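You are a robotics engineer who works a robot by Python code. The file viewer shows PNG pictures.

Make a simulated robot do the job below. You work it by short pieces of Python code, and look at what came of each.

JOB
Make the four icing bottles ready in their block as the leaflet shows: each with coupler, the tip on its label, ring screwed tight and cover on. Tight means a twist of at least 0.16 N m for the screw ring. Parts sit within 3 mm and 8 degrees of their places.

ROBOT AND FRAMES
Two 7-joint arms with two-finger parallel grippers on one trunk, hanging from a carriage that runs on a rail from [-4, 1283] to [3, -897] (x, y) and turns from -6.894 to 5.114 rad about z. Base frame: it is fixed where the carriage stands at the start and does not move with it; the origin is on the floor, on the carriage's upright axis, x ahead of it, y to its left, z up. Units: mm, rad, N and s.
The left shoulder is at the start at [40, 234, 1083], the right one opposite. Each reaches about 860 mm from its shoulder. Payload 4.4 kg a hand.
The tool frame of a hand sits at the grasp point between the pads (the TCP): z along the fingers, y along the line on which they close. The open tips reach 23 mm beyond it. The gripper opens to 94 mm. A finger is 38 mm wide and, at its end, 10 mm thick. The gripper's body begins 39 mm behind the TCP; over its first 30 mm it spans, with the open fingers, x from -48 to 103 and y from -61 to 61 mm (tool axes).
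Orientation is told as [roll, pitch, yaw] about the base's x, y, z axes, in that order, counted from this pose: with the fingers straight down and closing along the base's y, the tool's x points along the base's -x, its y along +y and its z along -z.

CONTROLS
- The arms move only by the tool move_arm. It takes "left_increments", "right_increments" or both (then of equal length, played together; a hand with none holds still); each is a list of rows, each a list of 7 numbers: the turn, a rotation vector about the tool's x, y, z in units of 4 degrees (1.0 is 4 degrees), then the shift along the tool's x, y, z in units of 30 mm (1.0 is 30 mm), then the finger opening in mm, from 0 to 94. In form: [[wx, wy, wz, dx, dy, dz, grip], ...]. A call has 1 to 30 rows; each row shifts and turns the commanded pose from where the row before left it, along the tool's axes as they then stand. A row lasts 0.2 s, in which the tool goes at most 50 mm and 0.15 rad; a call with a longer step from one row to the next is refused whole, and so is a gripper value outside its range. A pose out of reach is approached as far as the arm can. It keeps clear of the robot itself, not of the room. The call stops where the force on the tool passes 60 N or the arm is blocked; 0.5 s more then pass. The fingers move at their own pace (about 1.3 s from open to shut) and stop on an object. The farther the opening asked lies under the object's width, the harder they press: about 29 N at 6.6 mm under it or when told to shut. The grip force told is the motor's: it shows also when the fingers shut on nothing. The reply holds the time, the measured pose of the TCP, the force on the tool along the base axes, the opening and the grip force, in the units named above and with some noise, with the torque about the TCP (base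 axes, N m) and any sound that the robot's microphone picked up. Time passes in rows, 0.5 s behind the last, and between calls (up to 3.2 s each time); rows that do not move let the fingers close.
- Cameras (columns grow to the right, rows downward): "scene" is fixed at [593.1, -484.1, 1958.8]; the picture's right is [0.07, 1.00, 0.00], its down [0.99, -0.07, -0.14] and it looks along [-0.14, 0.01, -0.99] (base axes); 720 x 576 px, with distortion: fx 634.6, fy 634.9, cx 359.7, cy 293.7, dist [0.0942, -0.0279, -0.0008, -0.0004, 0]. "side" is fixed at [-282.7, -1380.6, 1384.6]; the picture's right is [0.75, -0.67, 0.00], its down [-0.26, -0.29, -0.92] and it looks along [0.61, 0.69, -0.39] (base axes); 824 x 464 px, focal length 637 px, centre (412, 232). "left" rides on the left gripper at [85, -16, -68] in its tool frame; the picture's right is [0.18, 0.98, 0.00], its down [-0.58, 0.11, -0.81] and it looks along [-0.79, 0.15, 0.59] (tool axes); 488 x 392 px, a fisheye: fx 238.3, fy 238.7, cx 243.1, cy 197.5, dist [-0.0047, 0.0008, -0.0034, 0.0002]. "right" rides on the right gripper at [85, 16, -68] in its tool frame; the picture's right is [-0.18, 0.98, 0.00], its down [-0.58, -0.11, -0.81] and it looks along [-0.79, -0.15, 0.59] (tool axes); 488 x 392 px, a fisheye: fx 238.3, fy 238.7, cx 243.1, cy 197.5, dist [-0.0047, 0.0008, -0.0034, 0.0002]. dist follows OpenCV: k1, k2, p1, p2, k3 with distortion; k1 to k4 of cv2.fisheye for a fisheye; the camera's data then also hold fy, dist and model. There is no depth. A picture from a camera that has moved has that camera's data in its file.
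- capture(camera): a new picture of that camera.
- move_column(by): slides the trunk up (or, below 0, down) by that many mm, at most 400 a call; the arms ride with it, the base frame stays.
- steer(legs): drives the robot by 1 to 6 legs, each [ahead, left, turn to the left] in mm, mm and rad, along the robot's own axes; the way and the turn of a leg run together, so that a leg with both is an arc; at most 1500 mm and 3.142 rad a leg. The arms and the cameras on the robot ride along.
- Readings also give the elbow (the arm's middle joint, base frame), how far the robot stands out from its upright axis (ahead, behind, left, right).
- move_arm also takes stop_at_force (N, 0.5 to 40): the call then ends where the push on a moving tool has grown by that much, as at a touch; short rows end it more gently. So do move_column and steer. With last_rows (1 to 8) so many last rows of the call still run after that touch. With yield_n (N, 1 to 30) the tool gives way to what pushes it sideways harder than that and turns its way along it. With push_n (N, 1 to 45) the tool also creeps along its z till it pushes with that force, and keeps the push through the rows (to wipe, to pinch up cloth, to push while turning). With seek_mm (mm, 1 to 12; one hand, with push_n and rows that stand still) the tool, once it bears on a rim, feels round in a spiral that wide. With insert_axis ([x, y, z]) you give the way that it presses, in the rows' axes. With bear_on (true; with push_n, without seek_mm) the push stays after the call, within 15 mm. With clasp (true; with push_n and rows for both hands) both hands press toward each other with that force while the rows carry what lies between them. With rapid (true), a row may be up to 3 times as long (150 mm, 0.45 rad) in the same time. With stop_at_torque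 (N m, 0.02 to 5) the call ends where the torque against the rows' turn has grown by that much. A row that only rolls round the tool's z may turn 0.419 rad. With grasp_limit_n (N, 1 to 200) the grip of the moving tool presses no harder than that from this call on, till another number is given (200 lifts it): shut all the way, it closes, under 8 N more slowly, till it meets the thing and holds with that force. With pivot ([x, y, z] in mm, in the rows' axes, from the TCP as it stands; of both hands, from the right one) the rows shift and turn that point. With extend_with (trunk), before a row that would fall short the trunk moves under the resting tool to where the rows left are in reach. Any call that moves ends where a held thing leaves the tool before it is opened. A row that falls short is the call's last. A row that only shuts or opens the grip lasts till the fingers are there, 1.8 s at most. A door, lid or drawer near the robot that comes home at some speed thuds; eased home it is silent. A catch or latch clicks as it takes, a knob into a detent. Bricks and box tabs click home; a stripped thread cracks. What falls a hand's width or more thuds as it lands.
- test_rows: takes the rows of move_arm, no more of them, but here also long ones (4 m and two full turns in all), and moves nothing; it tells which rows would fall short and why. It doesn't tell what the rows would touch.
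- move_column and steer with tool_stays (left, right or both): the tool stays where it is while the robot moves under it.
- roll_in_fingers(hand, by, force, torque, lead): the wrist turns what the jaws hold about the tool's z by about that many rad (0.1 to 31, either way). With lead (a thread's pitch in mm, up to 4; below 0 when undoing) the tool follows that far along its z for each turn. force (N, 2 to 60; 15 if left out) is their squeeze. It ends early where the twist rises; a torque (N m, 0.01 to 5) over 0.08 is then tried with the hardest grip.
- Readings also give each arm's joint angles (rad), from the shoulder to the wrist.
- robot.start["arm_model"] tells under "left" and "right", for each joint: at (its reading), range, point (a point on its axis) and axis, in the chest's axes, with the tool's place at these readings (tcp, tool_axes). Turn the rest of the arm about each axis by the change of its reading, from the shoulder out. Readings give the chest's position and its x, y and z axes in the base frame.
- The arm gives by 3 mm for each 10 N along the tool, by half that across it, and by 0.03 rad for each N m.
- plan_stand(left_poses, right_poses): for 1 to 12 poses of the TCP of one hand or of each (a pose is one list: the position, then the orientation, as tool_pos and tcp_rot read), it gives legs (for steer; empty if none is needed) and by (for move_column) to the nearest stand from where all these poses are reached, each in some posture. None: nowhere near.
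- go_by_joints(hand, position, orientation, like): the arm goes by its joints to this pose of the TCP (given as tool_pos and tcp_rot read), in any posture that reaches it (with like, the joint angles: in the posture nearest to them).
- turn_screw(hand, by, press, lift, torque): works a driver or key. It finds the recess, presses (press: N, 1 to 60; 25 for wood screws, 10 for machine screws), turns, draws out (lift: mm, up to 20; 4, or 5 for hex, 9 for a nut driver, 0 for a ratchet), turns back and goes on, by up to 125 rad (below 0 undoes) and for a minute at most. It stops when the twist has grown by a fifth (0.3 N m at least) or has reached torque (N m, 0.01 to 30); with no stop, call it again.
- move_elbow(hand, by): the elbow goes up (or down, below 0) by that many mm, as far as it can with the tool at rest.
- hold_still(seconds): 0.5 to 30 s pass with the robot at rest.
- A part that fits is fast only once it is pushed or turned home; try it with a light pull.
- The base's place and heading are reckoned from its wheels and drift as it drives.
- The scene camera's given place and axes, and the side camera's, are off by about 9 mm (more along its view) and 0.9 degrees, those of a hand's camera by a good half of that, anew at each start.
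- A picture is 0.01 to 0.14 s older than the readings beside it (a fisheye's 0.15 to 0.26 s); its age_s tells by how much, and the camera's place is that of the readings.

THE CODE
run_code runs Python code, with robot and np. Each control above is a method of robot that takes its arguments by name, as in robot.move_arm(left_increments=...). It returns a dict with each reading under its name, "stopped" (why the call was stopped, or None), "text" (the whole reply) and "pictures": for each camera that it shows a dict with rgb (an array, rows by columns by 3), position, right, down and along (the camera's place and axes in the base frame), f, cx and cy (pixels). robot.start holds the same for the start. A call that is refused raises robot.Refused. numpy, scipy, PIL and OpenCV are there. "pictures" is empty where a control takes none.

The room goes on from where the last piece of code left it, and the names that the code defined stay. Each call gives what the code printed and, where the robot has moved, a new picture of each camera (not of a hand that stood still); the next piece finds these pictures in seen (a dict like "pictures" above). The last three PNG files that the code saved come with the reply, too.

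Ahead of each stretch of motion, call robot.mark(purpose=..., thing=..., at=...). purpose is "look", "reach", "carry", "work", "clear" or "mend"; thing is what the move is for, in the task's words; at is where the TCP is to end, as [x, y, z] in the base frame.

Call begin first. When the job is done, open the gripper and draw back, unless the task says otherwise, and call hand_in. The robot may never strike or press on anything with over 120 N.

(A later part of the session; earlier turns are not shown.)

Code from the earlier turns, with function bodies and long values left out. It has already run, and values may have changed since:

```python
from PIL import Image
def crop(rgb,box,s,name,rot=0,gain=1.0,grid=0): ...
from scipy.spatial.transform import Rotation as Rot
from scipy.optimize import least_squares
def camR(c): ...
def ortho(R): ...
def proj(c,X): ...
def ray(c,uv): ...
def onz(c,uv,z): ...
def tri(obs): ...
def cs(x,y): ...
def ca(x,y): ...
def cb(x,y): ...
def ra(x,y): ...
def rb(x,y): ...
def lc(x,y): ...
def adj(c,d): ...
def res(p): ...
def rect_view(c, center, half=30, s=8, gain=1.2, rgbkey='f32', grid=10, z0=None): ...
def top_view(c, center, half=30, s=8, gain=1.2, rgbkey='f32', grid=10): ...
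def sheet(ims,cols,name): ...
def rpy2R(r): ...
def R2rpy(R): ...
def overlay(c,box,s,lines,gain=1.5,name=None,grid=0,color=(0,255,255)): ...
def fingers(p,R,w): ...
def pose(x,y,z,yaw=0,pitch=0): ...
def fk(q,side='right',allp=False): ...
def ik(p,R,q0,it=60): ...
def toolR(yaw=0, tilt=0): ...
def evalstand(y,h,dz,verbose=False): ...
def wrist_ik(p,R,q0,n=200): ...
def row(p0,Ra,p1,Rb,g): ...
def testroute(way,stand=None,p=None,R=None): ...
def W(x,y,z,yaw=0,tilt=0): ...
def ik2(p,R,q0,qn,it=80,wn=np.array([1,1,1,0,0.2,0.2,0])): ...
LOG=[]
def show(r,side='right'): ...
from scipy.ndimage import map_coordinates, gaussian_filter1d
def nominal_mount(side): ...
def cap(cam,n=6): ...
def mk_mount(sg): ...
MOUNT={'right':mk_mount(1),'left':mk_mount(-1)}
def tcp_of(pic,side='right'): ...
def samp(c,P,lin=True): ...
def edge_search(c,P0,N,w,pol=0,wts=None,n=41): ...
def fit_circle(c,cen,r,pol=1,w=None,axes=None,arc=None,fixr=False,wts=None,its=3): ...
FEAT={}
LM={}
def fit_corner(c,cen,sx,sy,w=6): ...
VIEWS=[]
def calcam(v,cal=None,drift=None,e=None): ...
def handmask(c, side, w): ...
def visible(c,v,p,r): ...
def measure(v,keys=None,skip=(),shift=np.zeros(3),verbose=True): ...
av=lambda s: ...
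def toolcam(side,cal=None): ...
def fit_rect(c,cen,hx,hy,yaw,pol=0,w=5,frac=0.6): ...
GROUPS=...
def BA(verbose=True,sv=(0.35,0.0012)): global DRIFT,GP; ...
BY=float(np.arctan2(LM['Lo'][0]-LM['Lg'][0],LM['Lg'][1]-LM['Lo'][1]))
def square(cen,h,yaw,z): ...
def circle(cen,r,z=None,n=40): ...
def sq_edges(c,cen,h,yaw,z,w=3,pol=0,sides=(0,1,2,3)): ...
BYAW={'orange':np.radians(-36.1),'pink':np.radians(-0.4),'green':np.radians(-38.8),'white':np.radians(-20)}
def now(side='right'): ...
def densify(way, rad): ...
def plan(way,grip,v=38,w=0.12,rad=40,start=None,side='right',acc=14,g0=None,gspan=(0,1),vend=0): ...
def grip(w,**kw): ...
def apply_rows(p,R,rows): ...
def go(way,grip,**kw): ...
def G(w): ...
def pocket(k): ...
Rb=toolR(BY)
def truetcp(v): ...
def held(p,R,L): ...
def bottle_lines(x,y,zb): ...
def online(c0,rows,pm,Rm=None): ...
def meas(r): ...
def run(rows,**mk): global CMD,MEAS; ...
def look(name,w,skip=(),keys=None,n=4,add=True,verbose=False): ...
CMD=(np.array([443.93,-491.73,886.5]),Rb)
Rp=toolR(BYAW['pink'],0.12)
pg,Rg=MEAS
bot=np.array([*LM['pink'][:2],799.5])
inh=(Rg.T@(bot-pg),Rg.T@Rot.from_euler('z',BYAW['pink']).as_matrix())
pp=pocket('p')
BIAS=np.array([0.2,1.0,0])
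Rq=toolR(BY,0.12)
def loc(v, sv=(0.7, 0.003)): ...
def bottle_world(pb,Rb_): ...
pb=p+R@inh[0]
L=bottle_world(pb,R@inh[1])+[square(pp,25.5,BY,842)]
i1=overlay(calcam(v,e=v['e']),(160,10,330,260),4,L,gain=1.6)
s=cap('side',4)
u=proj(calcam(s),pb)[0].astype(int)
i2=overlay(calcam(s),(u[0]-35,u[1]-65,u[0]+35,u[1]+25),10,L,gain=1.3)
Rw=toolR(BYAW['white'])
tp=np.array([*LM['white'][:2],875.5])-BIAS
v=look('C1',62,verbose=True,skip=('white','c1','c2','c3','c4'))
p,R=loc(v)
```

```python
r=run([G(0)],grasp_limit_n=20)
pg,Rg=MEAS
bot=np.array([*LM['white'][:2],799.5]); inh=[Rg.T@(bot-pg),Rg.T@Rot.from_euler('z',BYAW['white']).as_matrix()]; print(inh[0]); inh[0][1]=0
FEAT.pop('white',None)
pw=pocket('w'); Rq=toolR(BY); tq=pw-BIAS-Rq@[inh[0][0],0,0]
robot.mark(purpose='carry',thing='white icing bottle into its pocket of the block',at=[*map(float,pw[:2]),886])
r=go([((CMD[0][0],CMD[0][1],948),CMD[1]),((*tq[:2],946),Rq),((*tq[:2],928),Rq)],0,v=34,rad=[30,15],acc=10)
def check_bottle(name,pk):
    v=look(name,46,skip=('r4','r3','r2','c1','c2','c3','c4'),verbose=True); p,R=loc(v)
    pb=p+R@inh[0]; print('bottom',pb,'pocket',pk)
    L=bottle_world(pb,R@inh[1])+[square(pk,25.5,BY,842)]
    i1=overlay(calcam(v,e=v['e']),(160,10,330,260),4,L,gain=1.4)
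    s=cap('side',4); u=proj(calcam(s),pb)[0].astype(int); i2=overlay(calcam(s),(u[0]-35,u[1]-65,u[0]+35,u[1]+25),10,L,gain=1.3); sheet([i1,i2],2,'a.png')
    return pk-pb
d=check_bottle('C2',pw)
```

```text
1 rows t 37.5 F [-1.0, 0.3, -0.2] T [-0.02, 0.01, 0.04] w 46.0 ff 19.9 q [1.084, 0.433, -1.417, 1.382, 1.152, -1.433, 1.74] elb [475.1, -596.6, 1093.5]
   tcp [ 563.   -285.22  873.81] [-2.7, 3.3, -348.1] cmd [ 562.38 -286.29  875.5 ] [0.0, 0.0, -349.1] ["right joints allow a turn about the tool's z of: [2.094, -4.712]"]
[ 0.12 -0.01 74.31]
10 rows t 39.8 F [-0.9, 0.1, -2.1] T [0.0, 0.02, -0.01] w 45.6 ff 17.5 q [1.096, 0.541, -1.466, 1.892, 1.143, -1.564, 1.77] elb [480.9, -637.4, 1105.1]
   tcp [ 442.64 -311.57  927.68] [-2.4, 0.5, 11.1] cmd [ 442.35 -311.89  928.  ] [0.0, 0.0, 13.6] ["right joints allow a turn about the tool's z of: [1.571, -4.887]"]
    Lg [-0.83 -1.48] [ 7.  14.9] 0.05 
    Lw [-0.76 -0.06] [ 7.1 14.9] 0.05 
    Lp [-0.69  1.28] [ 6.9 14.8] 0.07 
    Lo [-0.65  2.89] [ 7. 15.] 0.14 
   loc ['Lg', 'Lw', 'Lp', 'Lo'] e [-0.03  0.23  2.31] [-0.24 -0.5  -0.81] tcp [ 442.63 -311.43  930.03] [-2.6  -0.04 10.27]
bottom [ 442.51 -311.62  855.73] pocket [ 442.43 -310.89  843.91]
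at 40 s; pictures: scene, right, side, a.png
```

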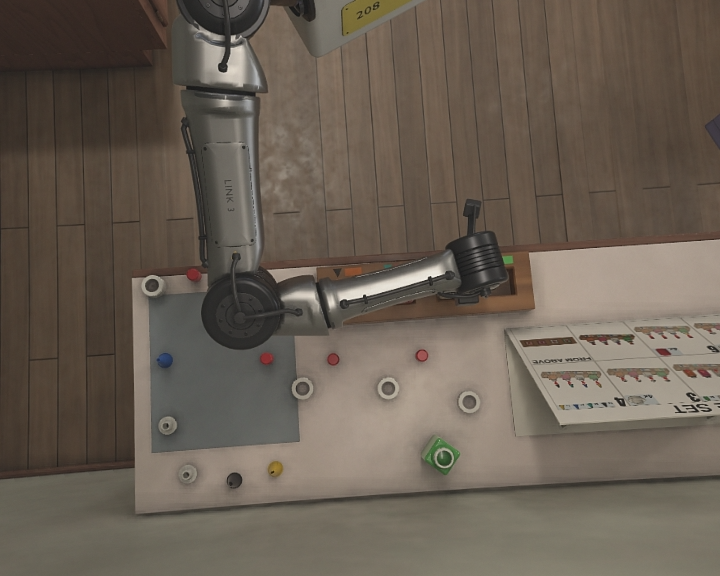

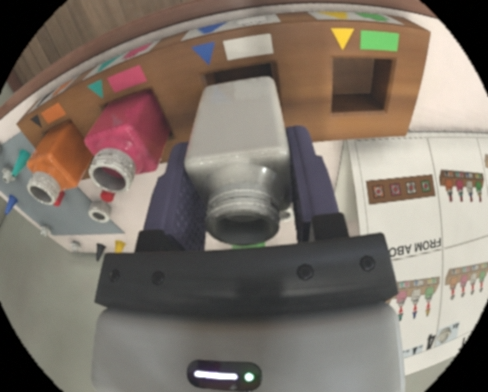

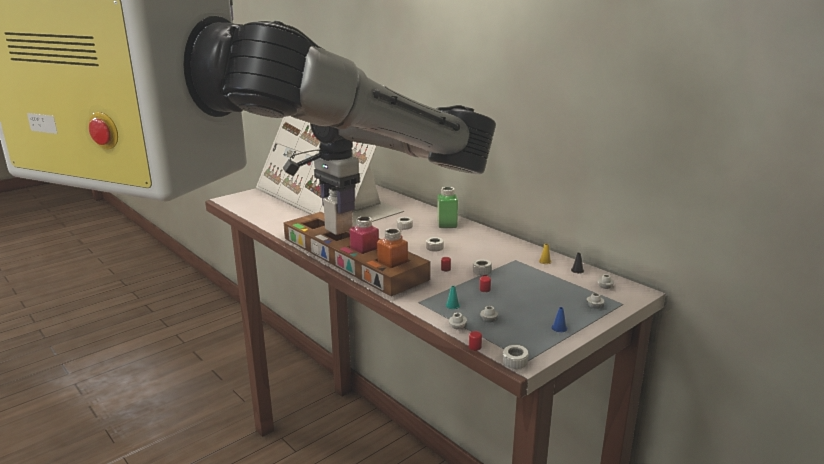

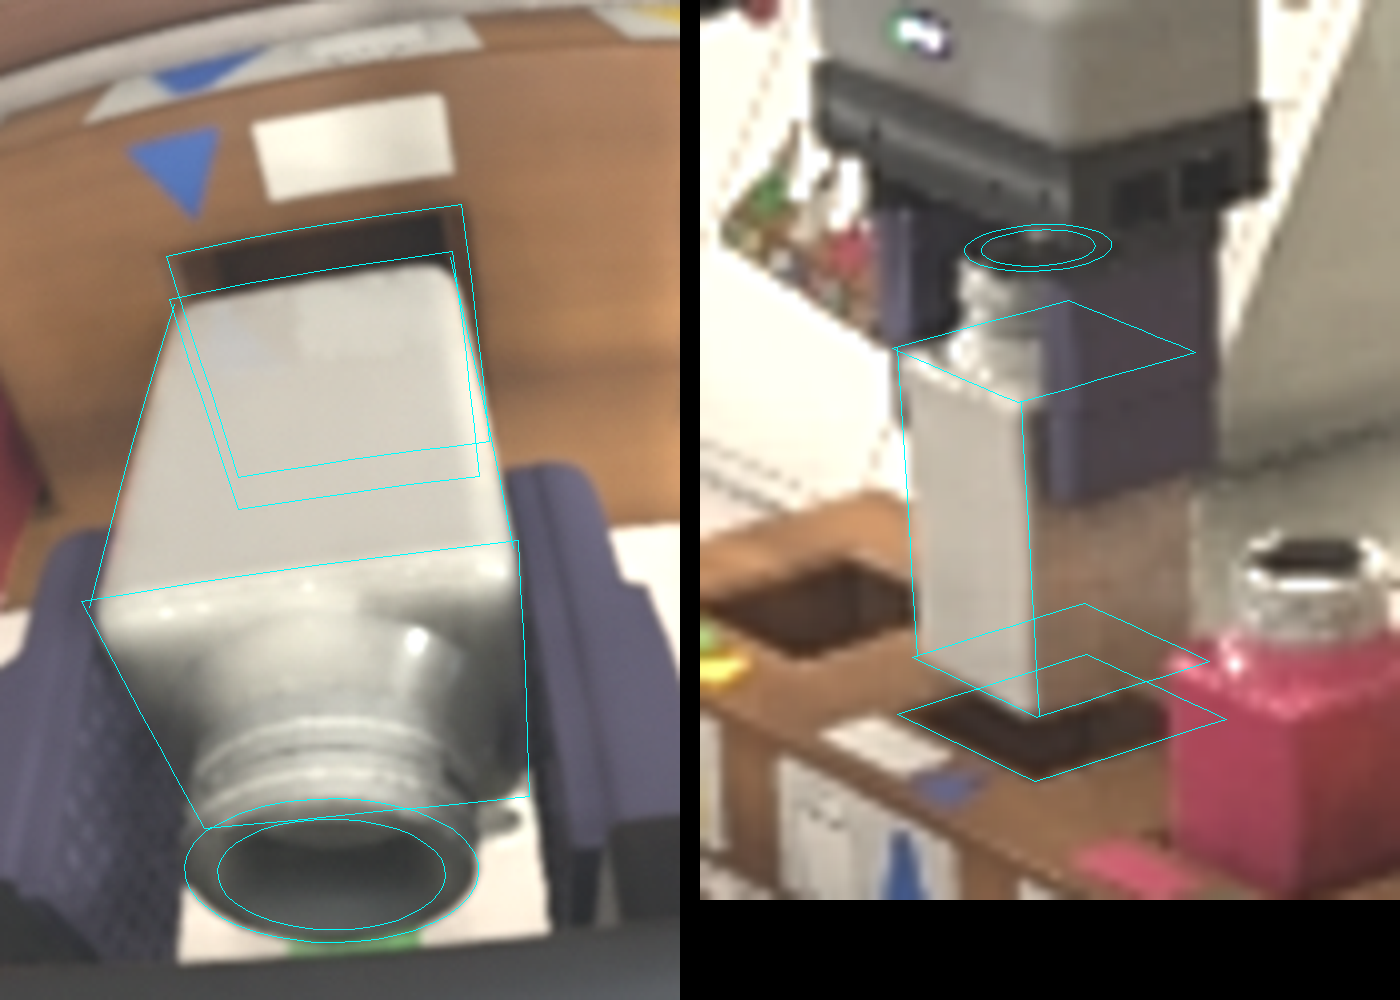

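```python
r=go([((CMD[0][0]+d[0],CMD[0][1]+d[1],885),Rq)],0,v=12,acc=8,stop_at_force=5)
assert MEAS[0][2]<890
v=look('C3',46,skip=('r4','r3','r2','c1','c2','c3','c4'),verbose=True)
robot.mark(purpose='clear',thing='white icing bottle',at=[442,-311,950])
r=run([G(62)])
v=look('C4',62,skip=('r4','r3','r2','c1','c2','c3','c4'),verbose=True)
Rw=toolR(BYAW['green'],0.12); tp=np.array([*LM['green'][:2],876])-BIAS
robot.mark(purpose='reach',thing='green icing bottle',at=[*map(float,tp)])
r=go([((*CMD[0][:2],962),Rq),((tp[0]-3,tp[1]+2,950),Rw),(tp,Rw)],62,v=42,rad=[30,28],acc=11)
v=look('D1',62,verbose=True,skip=('green','c1','c2','c3','c4'))
p,R=loc(v)
overlay(calcam(v,e=v['e']),(140,30,350,260),4,bottle_world(np.array([*LM['green'][:2],799.5]),Rot.from_euler('z',BYAW['green']).as_matrix()),gain=1.2,name='a.png')
```

```text
5 rows t 42.4 F [0.3, 1.2, 0.3] T [0.02, 0.07, 0.01] w 45.6 ff 17.7 q [1.037, 0.525, -1.494, 1.827, 1.077, -1.501, 1.738] elb [470.8, -633.5, 1085.8]
   tcp [ 442.51 -310.05  885.49] [-2.1, 0.9, 11.1] cmd [ 442.27 -311.17  885.45] [0.0, 0.0, 13.6] ["right joints allow a turn about the tool's z of: [1.745, -4.887]", "stopped in row 5 (right hand): the force on the tool changed by as much as was asked; the commanded pose now lies on the row's line, as far along as the tool got"]
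    Lg [-0.4   0.17] [ 7.1 15.1] 0.03 
    Lw [-0.25  0.22] [ 7.1 15.1] 0.05 
    Lp [-0.03  0.15] [ 7.1 15.1] 0.09 
    Lo [0.1  0.11] [ 7.1 15.1] 0.15 
1 rows t 43.2 F [0.0, 0.8, 0.1] T [0.02, -0.01, 0.03] w 62.0 ff 0.1 q [1.037, 0.525, -1.494, 1.827, 1.077, -1.501, 1.738] elb [470.8, -633.5, 1085.8]
   tcp [ 442.56 -310.16  885.39] [-2.1, 0.9, 11.0] cmd [ 442.27 -311.17  885.45] [0.0, 0.0, 13.6] ["right joints allow a turn about the tool's z of: [1.745, -4.887]"]
    Lg [-0.44  0.12] [ 7.1 15.1] 0.03 
    Lw [-0.26  0.22] [ 7.1 15.1] 0.05 
    Lp [-0.03  0.16] [ 7.  15.1] 0.08 
    Lo [0.12 0.23] [ 7.1 15.1] 0.12 
14 rows t 46.4 F [0.3, 0.5, 0.7] T [-0.01, -0.03, 0.02] w 62.0 ff 0.0 q [1.162, 0.342, -1.335, 0.745, 1.122, -1.342, 1.541] elb [482.3, -558.2, 1117.6]
   tcp [ 731.14 -353.06  876.21] [4.3, -116.0, -673.8] cmd [ 730.29 -354.38  876.  ] [-0.0, -120.0, -677.2] ["right joints allow a turn about the tool's z of: [1.571, -4.538]"]
    r2 [0.42 3.2 ] 11.7 0.59 
    r3 [0.45 2.47] 11.8 0.13 
   loc ['r2', 'r3'] e [-0.03 -1.03  0.65] [-1.03  0.43  0.35] tcp [ 731.11 -354.12  876.9 ] [   3.23 -116.31 -673.35]
at 46 s; pictures: scene, right, side, a.png
```

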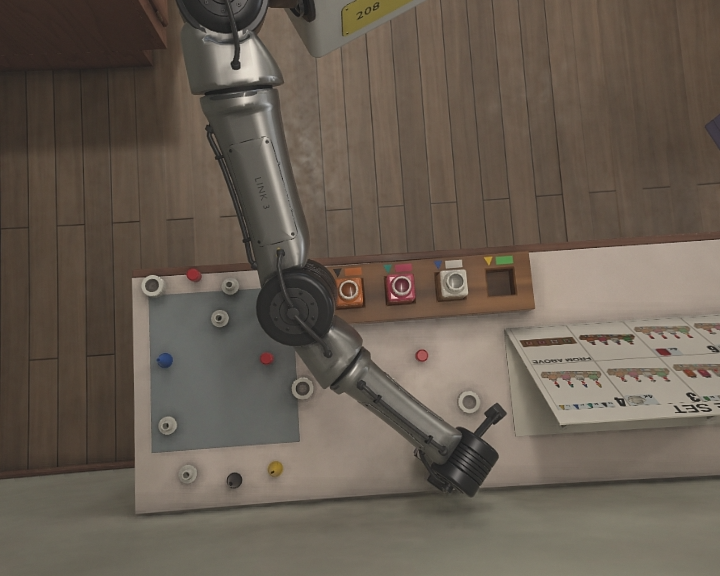

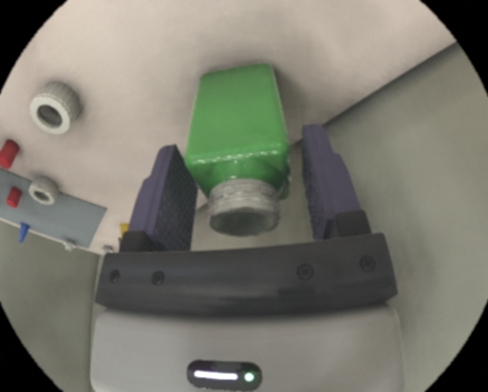

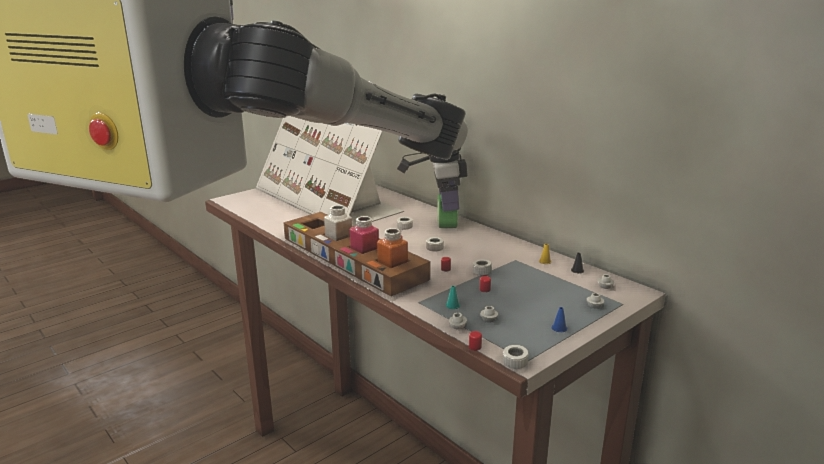

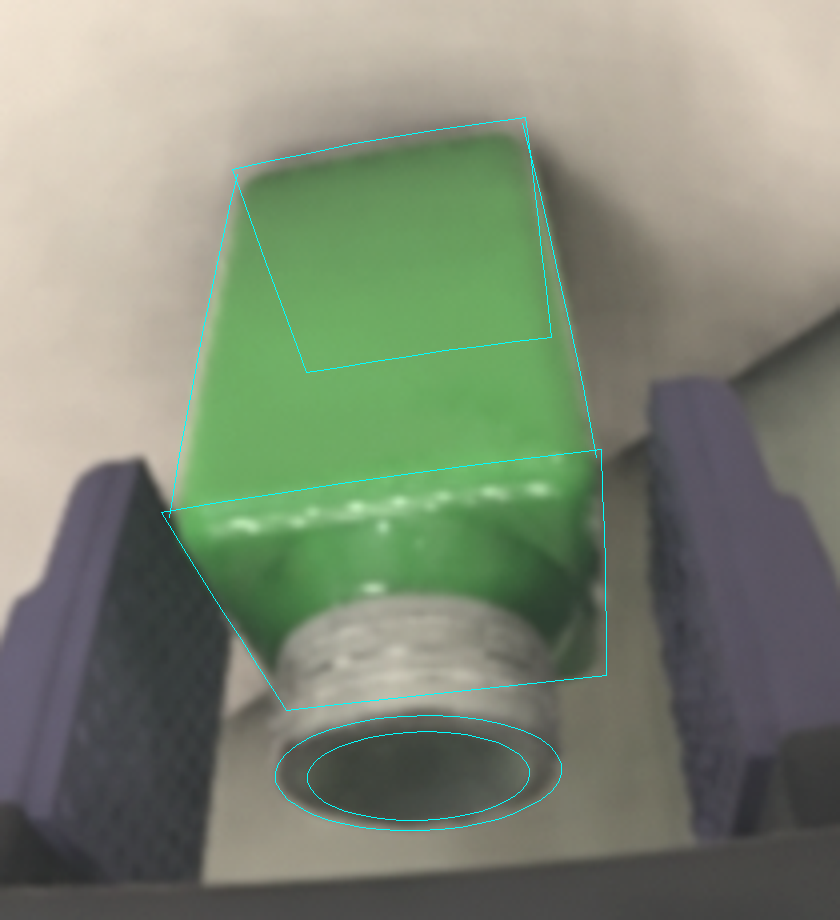

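```python
r=run([G(0)],grasp_limit_n=20)
pg,Rg=MEAS
v=look('D2',46,verbose=True,skip=('green','c1','c2','c3','c4'))
bot=np.array([*LM['green'][:2],799.5]); inh=[Rg.T@(bot-pg),Rg.T@Rot.from_euler('z',BYAW['green']).as_matrix()]; print(inh[0]); inh[0][1]=0
FEAT.pop('green',None)
pk=pocket('g'); Rq=toolR(BY,0.12); off=Rq@inh[0]; tq=pk-BIAS-[off[0],off[1],0]
robot.mark(purpose='carry',thing='green icing bottle into its pocket of the block',at=[*map(float,pk[:2]),888])
r=go([((CMD[0][0]-3,CMD[0][1]+2,950),CMD[1]),((520,-250,950),toolR(-0.15,0.12)),((*tq[:2],948),Rq),((*tq[:2],929),Rq)],0,v=38,rad=[45,40,15],acc=10,tail=[G(0)])
d=check_bottle('D3',pk)
```

```text
1 rows t 48.0 F [-0.4, 0.0, 0.4] T [0.0, 0.01, 0.0] w 45.5 ff 15.7 q [1.162, 0.34, -1.337, 0.744, 1.119, -1.347, 1.543] elb [483.9, -559.5, 1115.6]
   tcp [ 730.77 -354.1   876.3 ] [-3.0, -121.0, -673.6] cmd [ 730.29 -354.38  876.  ] [-0.0, -120.0, -677.2] ["right joints allow a turn about the tool's z of: [1.571, -4.538]"]
    r2 [-1.78 -3.33] 11.9 0.66 
    r3 [-0.87 -0.84] 12.0 0.11 
    matB [-1.03 -1.79] 0 0.1 
[ 9.94  0.62 76.15]
15 rows t 51.1 F [-0.4, 0.1, -1.2] T [-0.03, -0.02, 0.0] w 45.5 ff 15.6 q [1.145, 0.297, -1.503, 1.686, 1.042, -1.588, 1.812] elb [475.7, -542.4, 1104.6]
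   tcp [ 440.63 -220.45  928.86] [-0.9, -122.8, 12.7] cmd [ 441.97 -221.7   929.  ] [0.0, -120.0, 13.6] ["right joints allow a turn about the tool's z of: [1.571, -4.887]"]
    Lg [-2.4  -0.13] [ 7.1 14.9] 0.05 
    Lw [-2.32  1.4 ] [ 7.1 15. ] 0.05 
    Lp [-2.24  2.77] [ 7.  14.9] 0.1 
    matB [-4.09  4.18] 0 0.1 
   loc ['Lg', 'Lw', 'Lp', 'matB'] e [1.5  0.18 2.2 ] [ 0.29 -0.28 -1.33] tcp [ 442.13 -220.38  931.08] [  -0.58 -123.06   11.33]
bottom [ 441.62 -220.43  854.28] pocket [ 441.42 -220.71  843.96]
at 51 s; pictures: scene, right, side, a.png
```

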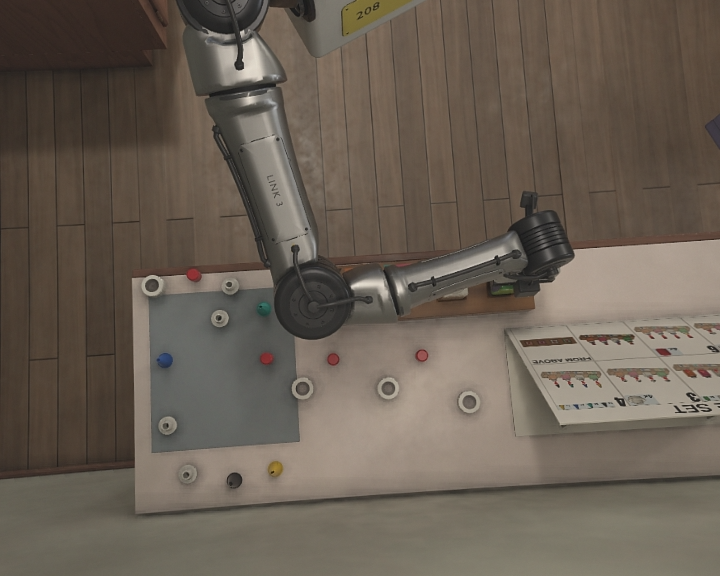

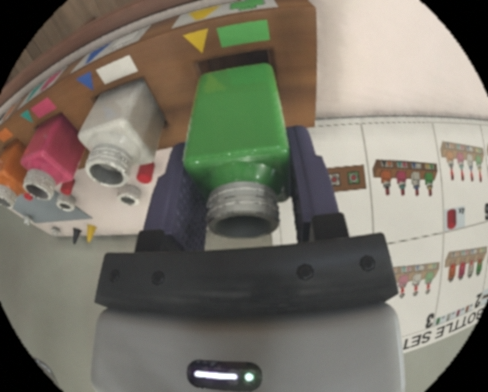

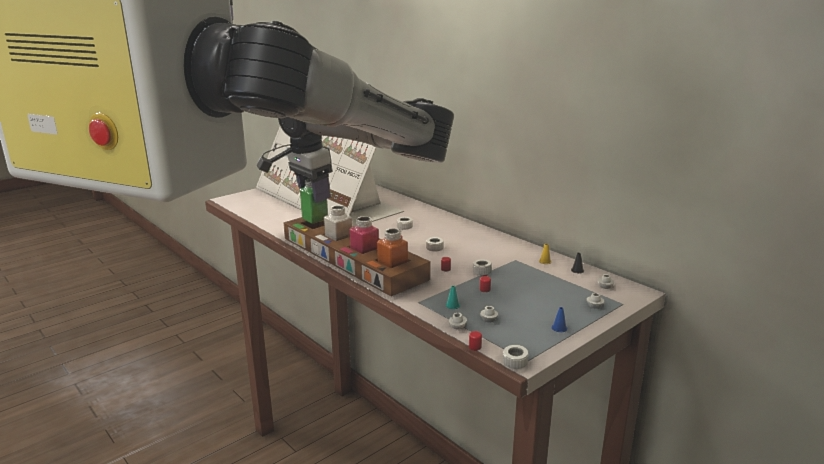

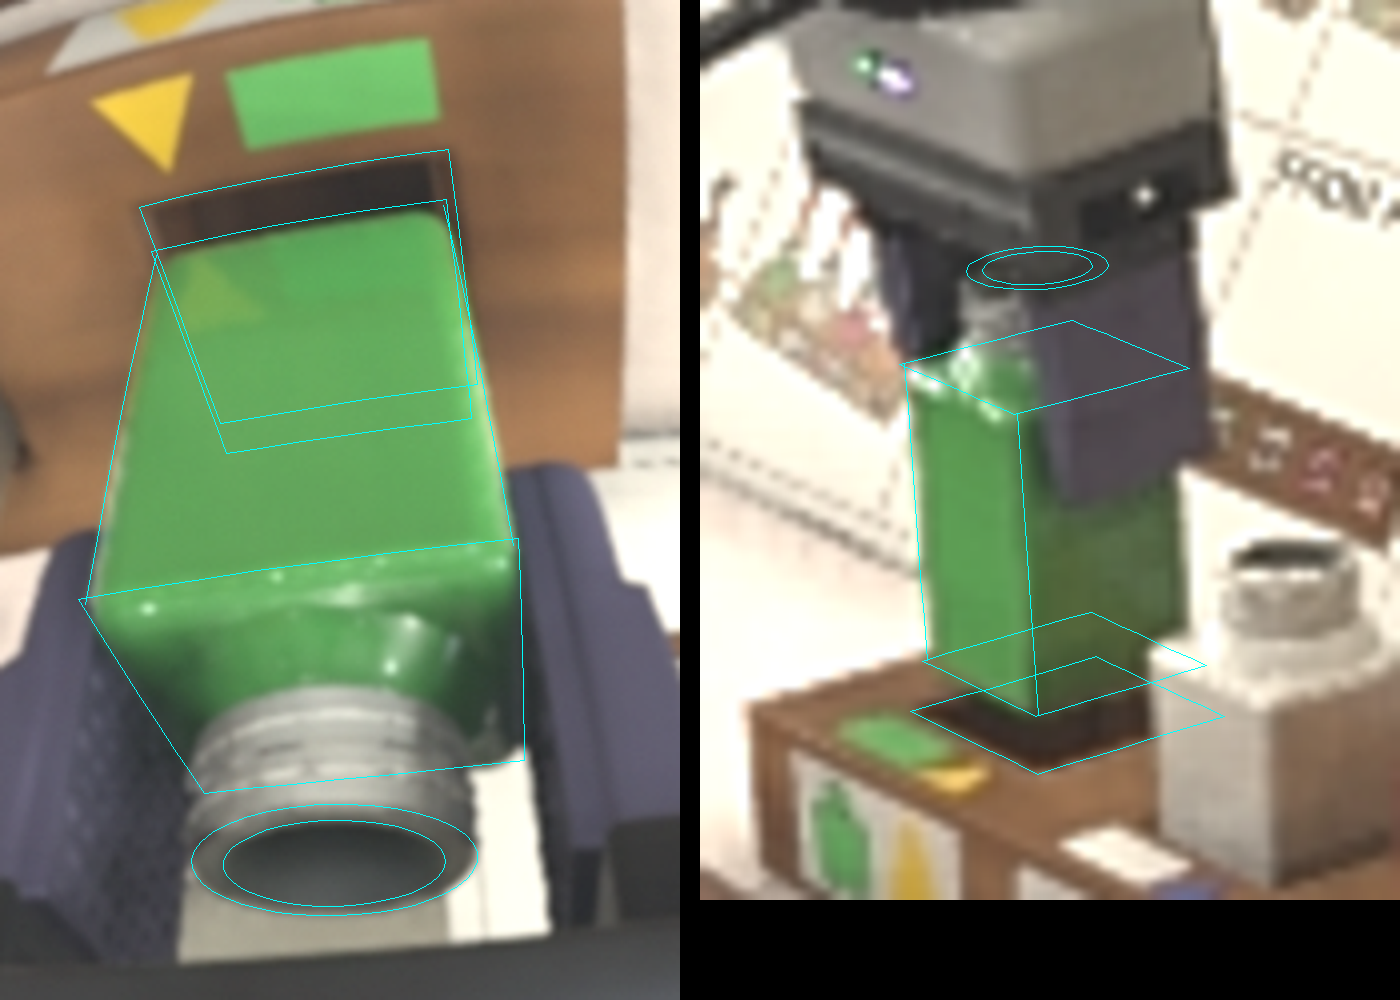

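```python
r=go([((CMD[0][0]+d[0],CMD[0][1]+d[1],885),Rq)],0,v=12,acc=8,stop_at_force=5)
assert MEAS[0][2]<892
robot.mark(purpose='clear',thing='green icing bottle',at=[441,-221,955])
r=run([G(62)])
v=look('D4',62,skip=('r4','r3','r2','c1','c2','c3','c4'),verbose=True)
tp=np.array([*LM['c2'][:2],866])-BIAS; Rv=toolR(0)
robot.mark(purpose='reach',thing='coupler',at=[*map(float,tp[:2]),836])
way=[((*CMD[0][:2],968),Rq),((455,-560,950),Rv),((tp[0],tp[1],915),Rv),(tp,Rv)]
rows=plan(way,36,start=CMD,v=44,rad=[30,80,30],acc=11,g0=62,gspan=(0.3,0.7))
print(robot.test_rows(right_increments=rows)['text'])
r=run(rows+[G(36)])
v=look('E1',36,verbose=True)
```

```text
5 rows t 53.6 F [-0.5, 0.3, -2.4] T [0.01, 0.0, 0.03] w 45.5 ff 15.9 q [1.087, 0.286, -1.529, 1.627, 0.984, -1.527, 1.789] elb [461.8, -545.1, 1084.3]
   tcp [ 441.27 -220.68  888.42] [-0.9, -123.4, 13.0] cmd [ 441.79 -221.95  888.47] [0.0, -120.0, 13.6] ["right joints allow a turn about the tool's z of: [2.094, -4.887]", "stopped in row 5 (right hand): the force on the tool changed by as much as was asked; the commanded pose now lies on the row's line, as far along as the tool got"]
1 rows t 54.4 F [0.3, 0.2, 0.2] T [0.03, -0.03, -0.01] w 61.7 ff 0.0 q [1.087, 0.286, -1.529, 1.627, 0.983, -1.527, 1.789] elb [461.8, -545.1, 1084.3]
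   tcp [ 441.27 -220.63  888.42] [-0.9, -123.4, 13.0] cmd [ 441.79 -221.95  888.47] [0.0, -120.0, 13.6] ["right joints allow a turn about the tool's z of: [2.094, -4.887]"]
    Lg [-0.7  -0.34] [ 7.1 15.1] 0.07 
    Lw [-0.49 -0.41] [ 7.2 15.3] 0.05 
    Lp [-0.28 -0.55] [ 7.1 15.2] 0.2 
every row is in reach
19 rows t 58.4 F [-0.5, 0.6, -0.1] T [-0.01, -0.03, -0.02] w 35.8 ff 0.0 q [0.757, 1.55, -1.499, 2.056, 1.154, -0.939, 1.089] elb [324.3, -942.8, 1231.0]
   tcp [ 468.41 -726.76  864.96] [3.2, 0.7, 2.3] cmd [ 469.16 -727.52  866.  ] [-0.0, 0.0, -0.0] ["right joints allow a turn about the tool's z of: [1.92, -4.014]"]
    r1 [-0.34  1.69] 11.8 0.44 
    r3 [-3.55 -3.3 ] 10.8 0.65 
    c1 [-0.31 -0.28] 5.3 0.04 
    c2 [-0.86  0.16] 5.1 0.14
at 58 s; pictures: scene, right, side
```

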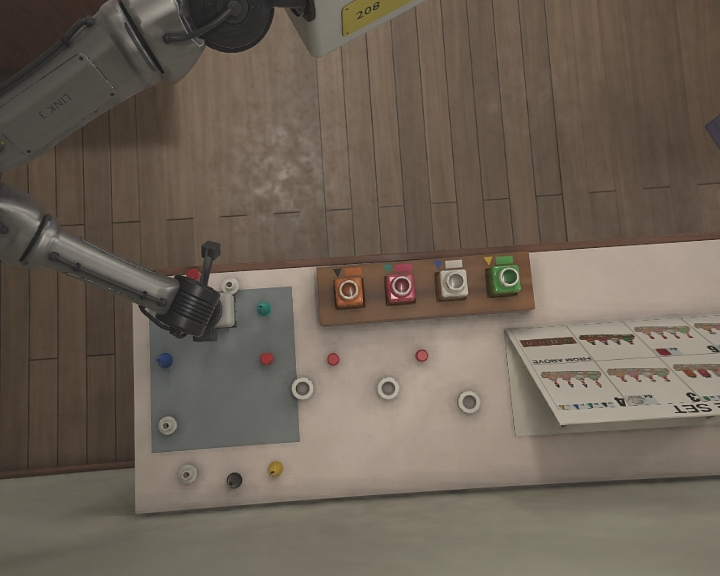

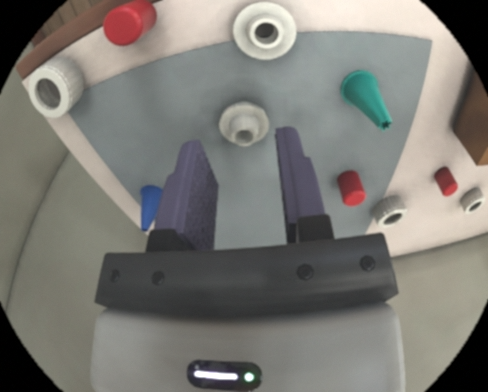

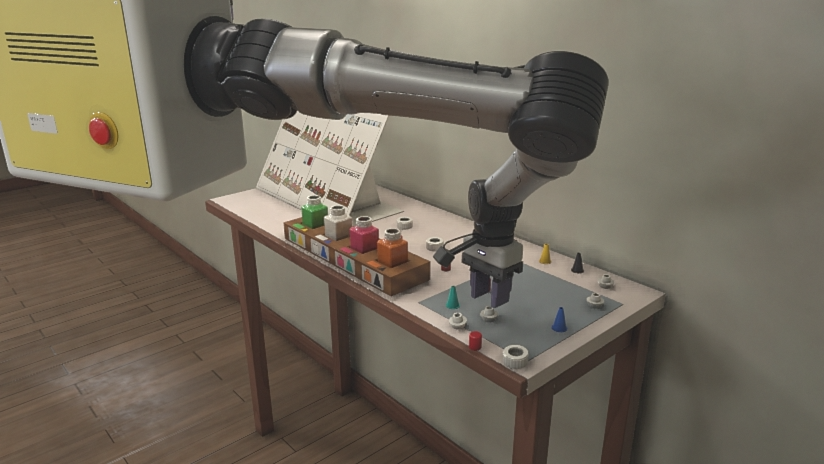

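```python
vE1=v; v['obs'].pop('r3',None)
S2={c:cap(c,8) for c in('scene','side')}
for c in S2: S2[c]['name']='S2'+c
for k in 'gwpo': LM['N'+k]=np.array([*pocket(k)[:2],905.5]); FEAT['N'+k]=('circ',12)
GROUPS.append(['Ng','Nw','Np','No'])
for c in S2: print(c); measure(S2[c],keys=['Ng','Nw','Np','No','Lg','Lw','Lp','Lo'] if c=='scene' else ['Ng','Nw','Np','No']); VIEWS.append(S2[c])
byname=lambda n:[x for x in VIEWS if x['name']==n][0]
for n,ks in [('B2',['No']),('C2',['No','Np']),('C3',['No','Np']),('D3',['Nw','Np']),('D4',['Nw','Np'])]:
    vv=byname(n); old=vv['obs']; print(n); measure(vv,keys=ks); vv['obs'].update(old)
BA(sv=(0.8,0.002))
for k in LM: print(k,LM[k],end='; ')
crop(vE1['rgb'],(205,0,305,160),8,'a.png',gain=1.3,grid=10)
crop(vE1['rgb'],(325,55,415,145),8,'b.png',gain=1.5,grid=10)
```

```text
scene
    Ng [-0.59 -0.06] 12.2 0.39 
    Nw [-0.11  0.42] 12.2 0.14 
    Np [ 0.23 -0.87] 12.2 0.1 
    No [ 0.43 -0.43] 12.3 0.14 
    Lg [-0.16 -0.03] [ 6.8 15. ] 0.2 
    Lw [ 0.02 -0.18] [ 6.9 15. ] 0.22 
    Lp [-0.3  -0.05] [ 6.5 14.9] 0.33 
    Lo [-0.28  0.07] [ 6.6 14.8] 0.18 
side
    Ng [-0.51 -0.91] 10.8 0.76 REJ
    Nw [-2.38 -1.74] 11.2 0.66 REJ
    Np [-1.34 -2.85] 11.3 0.77 REJ
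    No [-0.9  -1.78] 11.1 0.57 
B2
    No [-0.02 -0.59] 12.0 0.19 
C2
    No [-0.13 -0.35] 11.5 0.44 
    Np [ 0.1  -1.18] 12.1 0.2 
C3
    No [0.28 0.  ] 11.6 1.05 REJ
D3
    Nw [-0.19  0.07] 12.1 0.18 
    Np [-0.31 -1.3 ] 11.4 0.66 
D4
    Nw [ 0.3  -0.81] 11.9 0.45 
    Np [ 0.67 -2.96] 12.1 1.01 REJ
scene [-4.39 -6.07 -0.13] [-0.76  0.34 -0.19] sd [2.24 3.17 1.46] [0.16 0.11 0.07]
side [-1.04  6.29  1.94] [ 0.11 -0.45  0.08] sd [2.05 1.99 2.02] [0.08 0.09 0.08]
right [-0.08 -1.33 -1.41] [ 0.06  0.02 -0.12] sd [0.2  0.49 0.99] [0.09 0.07 0.06]
left [-2.35 -2.7   2.62] [-0.09  0.27 -0.05] sd [0.32 0.53 0.97] [0.16 0.15 0.1 ]
drift [ 0.69 -0.38] 0.0001 GP [ 17.96  22.61  47.32  25.71 -48.15  21.33  38.91] LM sd [0.83 0.44 0.92]
   S0scene 33 0.05 None
   S0side 30 0.28 None
   S0right 11 0.1 [ 0.2  0.1 -0.1  0.6 -1.5  0.3]
   S0left 3 0.08 [-0.8 -0.4  0.3 -0.5 -1.2 -3. ]
   S1right 7 0.08 [-0.2  0.1 -0.   0.2  0.4  0.3]
   S1left 5 0.06 [0.6 0.9 0.1 3.3 0.6 1.3]
   A1 5 0.03 [ 0.3  0.6 -0.7  2.2 -1.2  0.7]
   A2 2 0.03 [-0.1  0.3  1.  -0.2 -0.  -0.6]
   A4 5 0.06 [ 0.1 -0.4 -0.2 -1.6  0.1  0.4]
   A5 3 0.02 [-0.5 -0.6 -0.6 -0.3  0.5  0.4]
   B1 1 0.01 [-0.3 -0.3  0.1 -0.3  0.2 -0.2]
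   B2 4 0.04 [ 0.1  0.4 -0.7 -0.   0.2 -0.6]
   C2 6 0.03 [-0.4  0.1  2.1 -0.6 -0.   0.1]
   C3 4 0.02 [-0.2 -0.3 -0.3  0.2  0.2 -0.6]
   C4 4 0.01 [-0.2 -0.3 -0.2  0.2  0.2 -0.9]
   D1 2 0.02 [ 0.  -0.5  0.5 -0.7  0.1 -0.1]
   D2 3 0.09 [ 0.3  0.7 -0.6  1.4 -1.2  1.8]
   D3 6 0.08 [ 1.2  0.1  1.9 -0.7  1.3 -0.1]
   D4 4 0.04 [ 0.1  0.1 -0.5  0.5 -0.1 -0.9]
   E1 3 0.03 [ 0.2 -0.   0.9 -0.8 -0.1  0.5]
   S2scene 8 0.08 None
   S2side 1 0.17 None
   right 8 0.51 None
   left 8 0.37 None
Lg [ 401.47 -211.71  843.52]; Lw [ 402.66 -301.79  843.47]; Lp [ 403.78 -391.62  843.54]; Lo [ 404.95 -481.42  843.52]; r1 [ 403.15 -843.06  818.04]; r2 [ 604.64 -584.37  818.28]; r3 [ 614.33 -432.53  817.87]; r4 [ 647.15 -291.07  818.03]; white [ 562.29 -285.22  893.21]; green [ 730.33 -353.09  893.23]; orange [ 645.18 -501.23  893.2 ]; pink [ 741.22 -527.98  893.2 ]; c1 [ 410.61 -705.74  822.49]; c2 [ 469.71 -726.64  822.85]; c3 [ 651.79 -823.24  822.7 ]; c4 [ 736.65 -790.51  822.51]; matA [ 417.92 -595.92  798.57]; matB [ 698.38 -595.42  798.5 ]; matC [ 698.27 -855.68  798.55]; teal [ 456.8  -649.38  839.75]; blue [ 537.9  -828.6   839.78]; yellow [ 740.73 -641.1   839.65]; black [ 754.05 -711.91  839.63]; v1 [ 387.9  -770.41  823.33]; v2 [ 547.69 -645.98  823.48]; v3 [ 556.62 -527.3   823.34]; v4 [ 560.43 -368.78  823.4 ]; blk1 [ 393.04 -546.62  841.52]; blk2 [ 498.2  -544.63  841.41]; blk3 [ 490.65 -165.78  841.44]; blk4 [ 388.88 -167.11  841.42]; tabNR [ 383.92 -884.79  798.42]; tabFR [ 797.51 -884.25  798.44]; Ng [ 440.32 -220.9   905.12]; Nw [ 441.98 -310.59  905.18]; Np [ 443.19 -401.75  905.15]; No [ 444.48 -491.2   905.01];
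at 58 s; pictures: a.png, b.png
```

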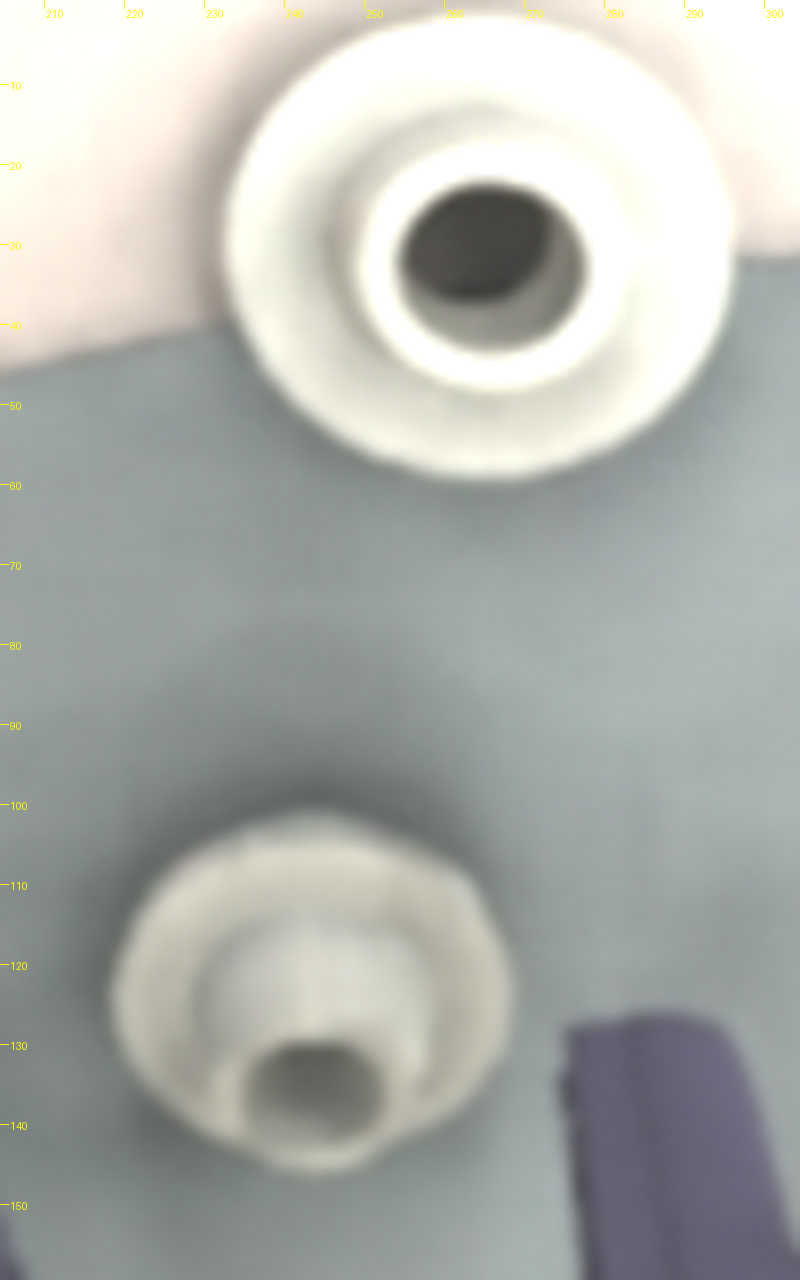

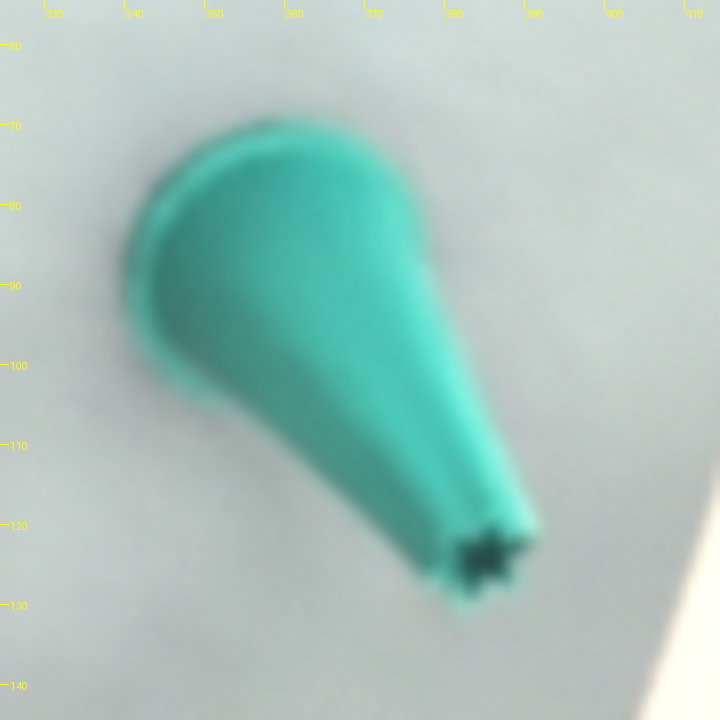

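```python
def fit_model(views,circs,x0,fixed={},its=4,w0=2.5,verbose=True,prior=None):
    # circs(x) -> list of (view index, centre, axes(ex,ey), radius, angles, polarity, colour weights)
    x=np.array(x0,float)
    for it in range(its):
        M=[]
        for ci,(vi,cen,ax,rad,ang,pol,wt) in enumerate(circs(x)):
            c=views[vi]; N=np.cos(ang)[:,None]*ax[0]+np.sin(ang)[:,None]*ax[1]; P=cen+N*rad
            T=-np.sin(ang)[:,None]*ax[0]+np.cos(ang)[:,None]*ax[1]
            u=proj(c,P); tg=proj(c,P+T*0.1)-u; n=np.stack([tg[:,1],-tg[:,0]],1); n/=np.linalg.norm(n,axis=1,keepdims=True)
            n*=np.sign(np.sum(n*(proj(c,P+N*0.1)-u),1))[:,None]
            d,ok=edge2d(c,u,n,w0 if it<2 else 2.0,pol,wt); M.append((u+n*d[:,None],n,ok))
        def f(x):
            out=[]
            for (vi,cen,ax,rad,ang,pol,wt),(m,n,ok) in zip(circs(x),M):
                P=cen+(np.cos(ang)[:,None]*ax[0]+np.sin(ang)[:,None]*ax[1])*rad
                out.append(np.sum((proj(views[vi],P)-m)*n,1)[ok]/0.3)
            if prior is not None: out.append(prior(x))
            return np.concatenate(out)
        s=least_squares(f,x,loss='cauchy'); x=s.x
    if verbose: print('fit',x,'rms px',round(float(np.sqrt(np.median(s.fun**2)))*0.3,2),'sd',np.sqrt(np.diag(np.linalg.pinv(s.jac.T@s.jac))))
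    return x
def edge2d(c,u,n,w,pol,wt=None):
    t=np.linspace(-w,w,25); U=u[:,None,:]+n[:,None,:]*t[None,:,None]
    v=np.stack([map_coordinates(c['f32'][...,k],[U[...,1].ravel(),U[...,0].ravel()],order=3,mode='nearest',prefilter=False).reshape(U.shape[:2]) for k in range(3)],2)
    g=np.gradient(v,axis=1)/(t[1]-t[0])
    s=pol*(g@(np.ones(3)/3 if wt is None else np.array(wt,float))) if pol else np.linalg.norm(g,axis=2)/1.7
    k=np.argmax(s[:,1:-1],1)+1; i=np.arange(len(k)); a,b,d=s[i,k-1],s[i,k],s[i,k+1]
    off=0.5*(a-d)/np.minimum(a-2*b+d,-1e-12); ok=(b>a)&(b>d)&(b>2.0)
    return t[k]+np.clip(off,-1,1)*(t[1]-t[0]),ok
EX=np.array([[1.,0,0],[0,1,0]]); A=lambda a,b,n=24: np.radians(np.linspace(a,b,n))
cE=calcam(vE1,e=vE1['e'])
def circs(x):
    x1,y1,x2,y2,zt,zf,rf,rh,rt=x
    return [(0,np.array([x1,y1,zt]),EX,rh,A(0,345),1,None),(0,np.array([x2,y2,zt]),EX,rh,A(60,300),1,None),
            (0,np.array([x1,y1,zf]),EX,rf,A(-70,70),-1,None),(0,np.array([x1,y1,zf]),EX,rf,A(90,270),0,None),(0,np.array([x2,y2,zf]),EX,rf,A(35,100,12),-1,None),(0,np.array([x2,y2,zf]),EX,rf,A(-100,-35,12),-1,None),
            (0,np.array([x1,y1,zt]),EX,rt,A(-100,30),-1,None),(0,np.array([x2,y2,zt]),EX,rt,A(-30,30,8),-1,None)]
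x=fit_model([cE],circs,[*LM['c1'][:2],*LM['c2'][:2],822.7,810.7,15.5,5,7.5],prior=lambda x:np.array([(x[4]-822.7)/0.05]))
def coupler_lines(p,R=np.eye(3)):  # p: centre of the top
    return held(p,R,[circle((0,0,0),5),circle((0,0,0),7.5),circle((0,0,-12),9),circle((0,0,-12),15.5),circle((0,0,-14),15.5),circle((0,0,-24),11)])
L=coupler_lines(np.array([*x[:2],822.7]))+coupler_lines(np.array([*x[2:4],822.7]))
i1=overlay(cE,(205,0,305,160),7,L,gain=1.1)
SD=calcam(S2['side']); i2=overlay(SD,(440,300,505,335),14,L,gain=1.2); i3=crop(S2['side']['rgb'],(440,300,505,335),14,None,gain=1.2)
S=Image.new('RGB',(1620,1120)); S.paste(i1,(0,0)); S.paste(i2,(705,0)); S.paste(i3,(705,500)); S.save('a.png')
```

```text
fit [ 410.57 -705.76  469.96 -726.68  822.7   811.65   15.48    5.3     7.45] rms px 0.08 sd [0.04 0.04 0.08 0.05 0.05 0.23 0.09 0.03 0.04]
at 58 s; pictures: a.png
```

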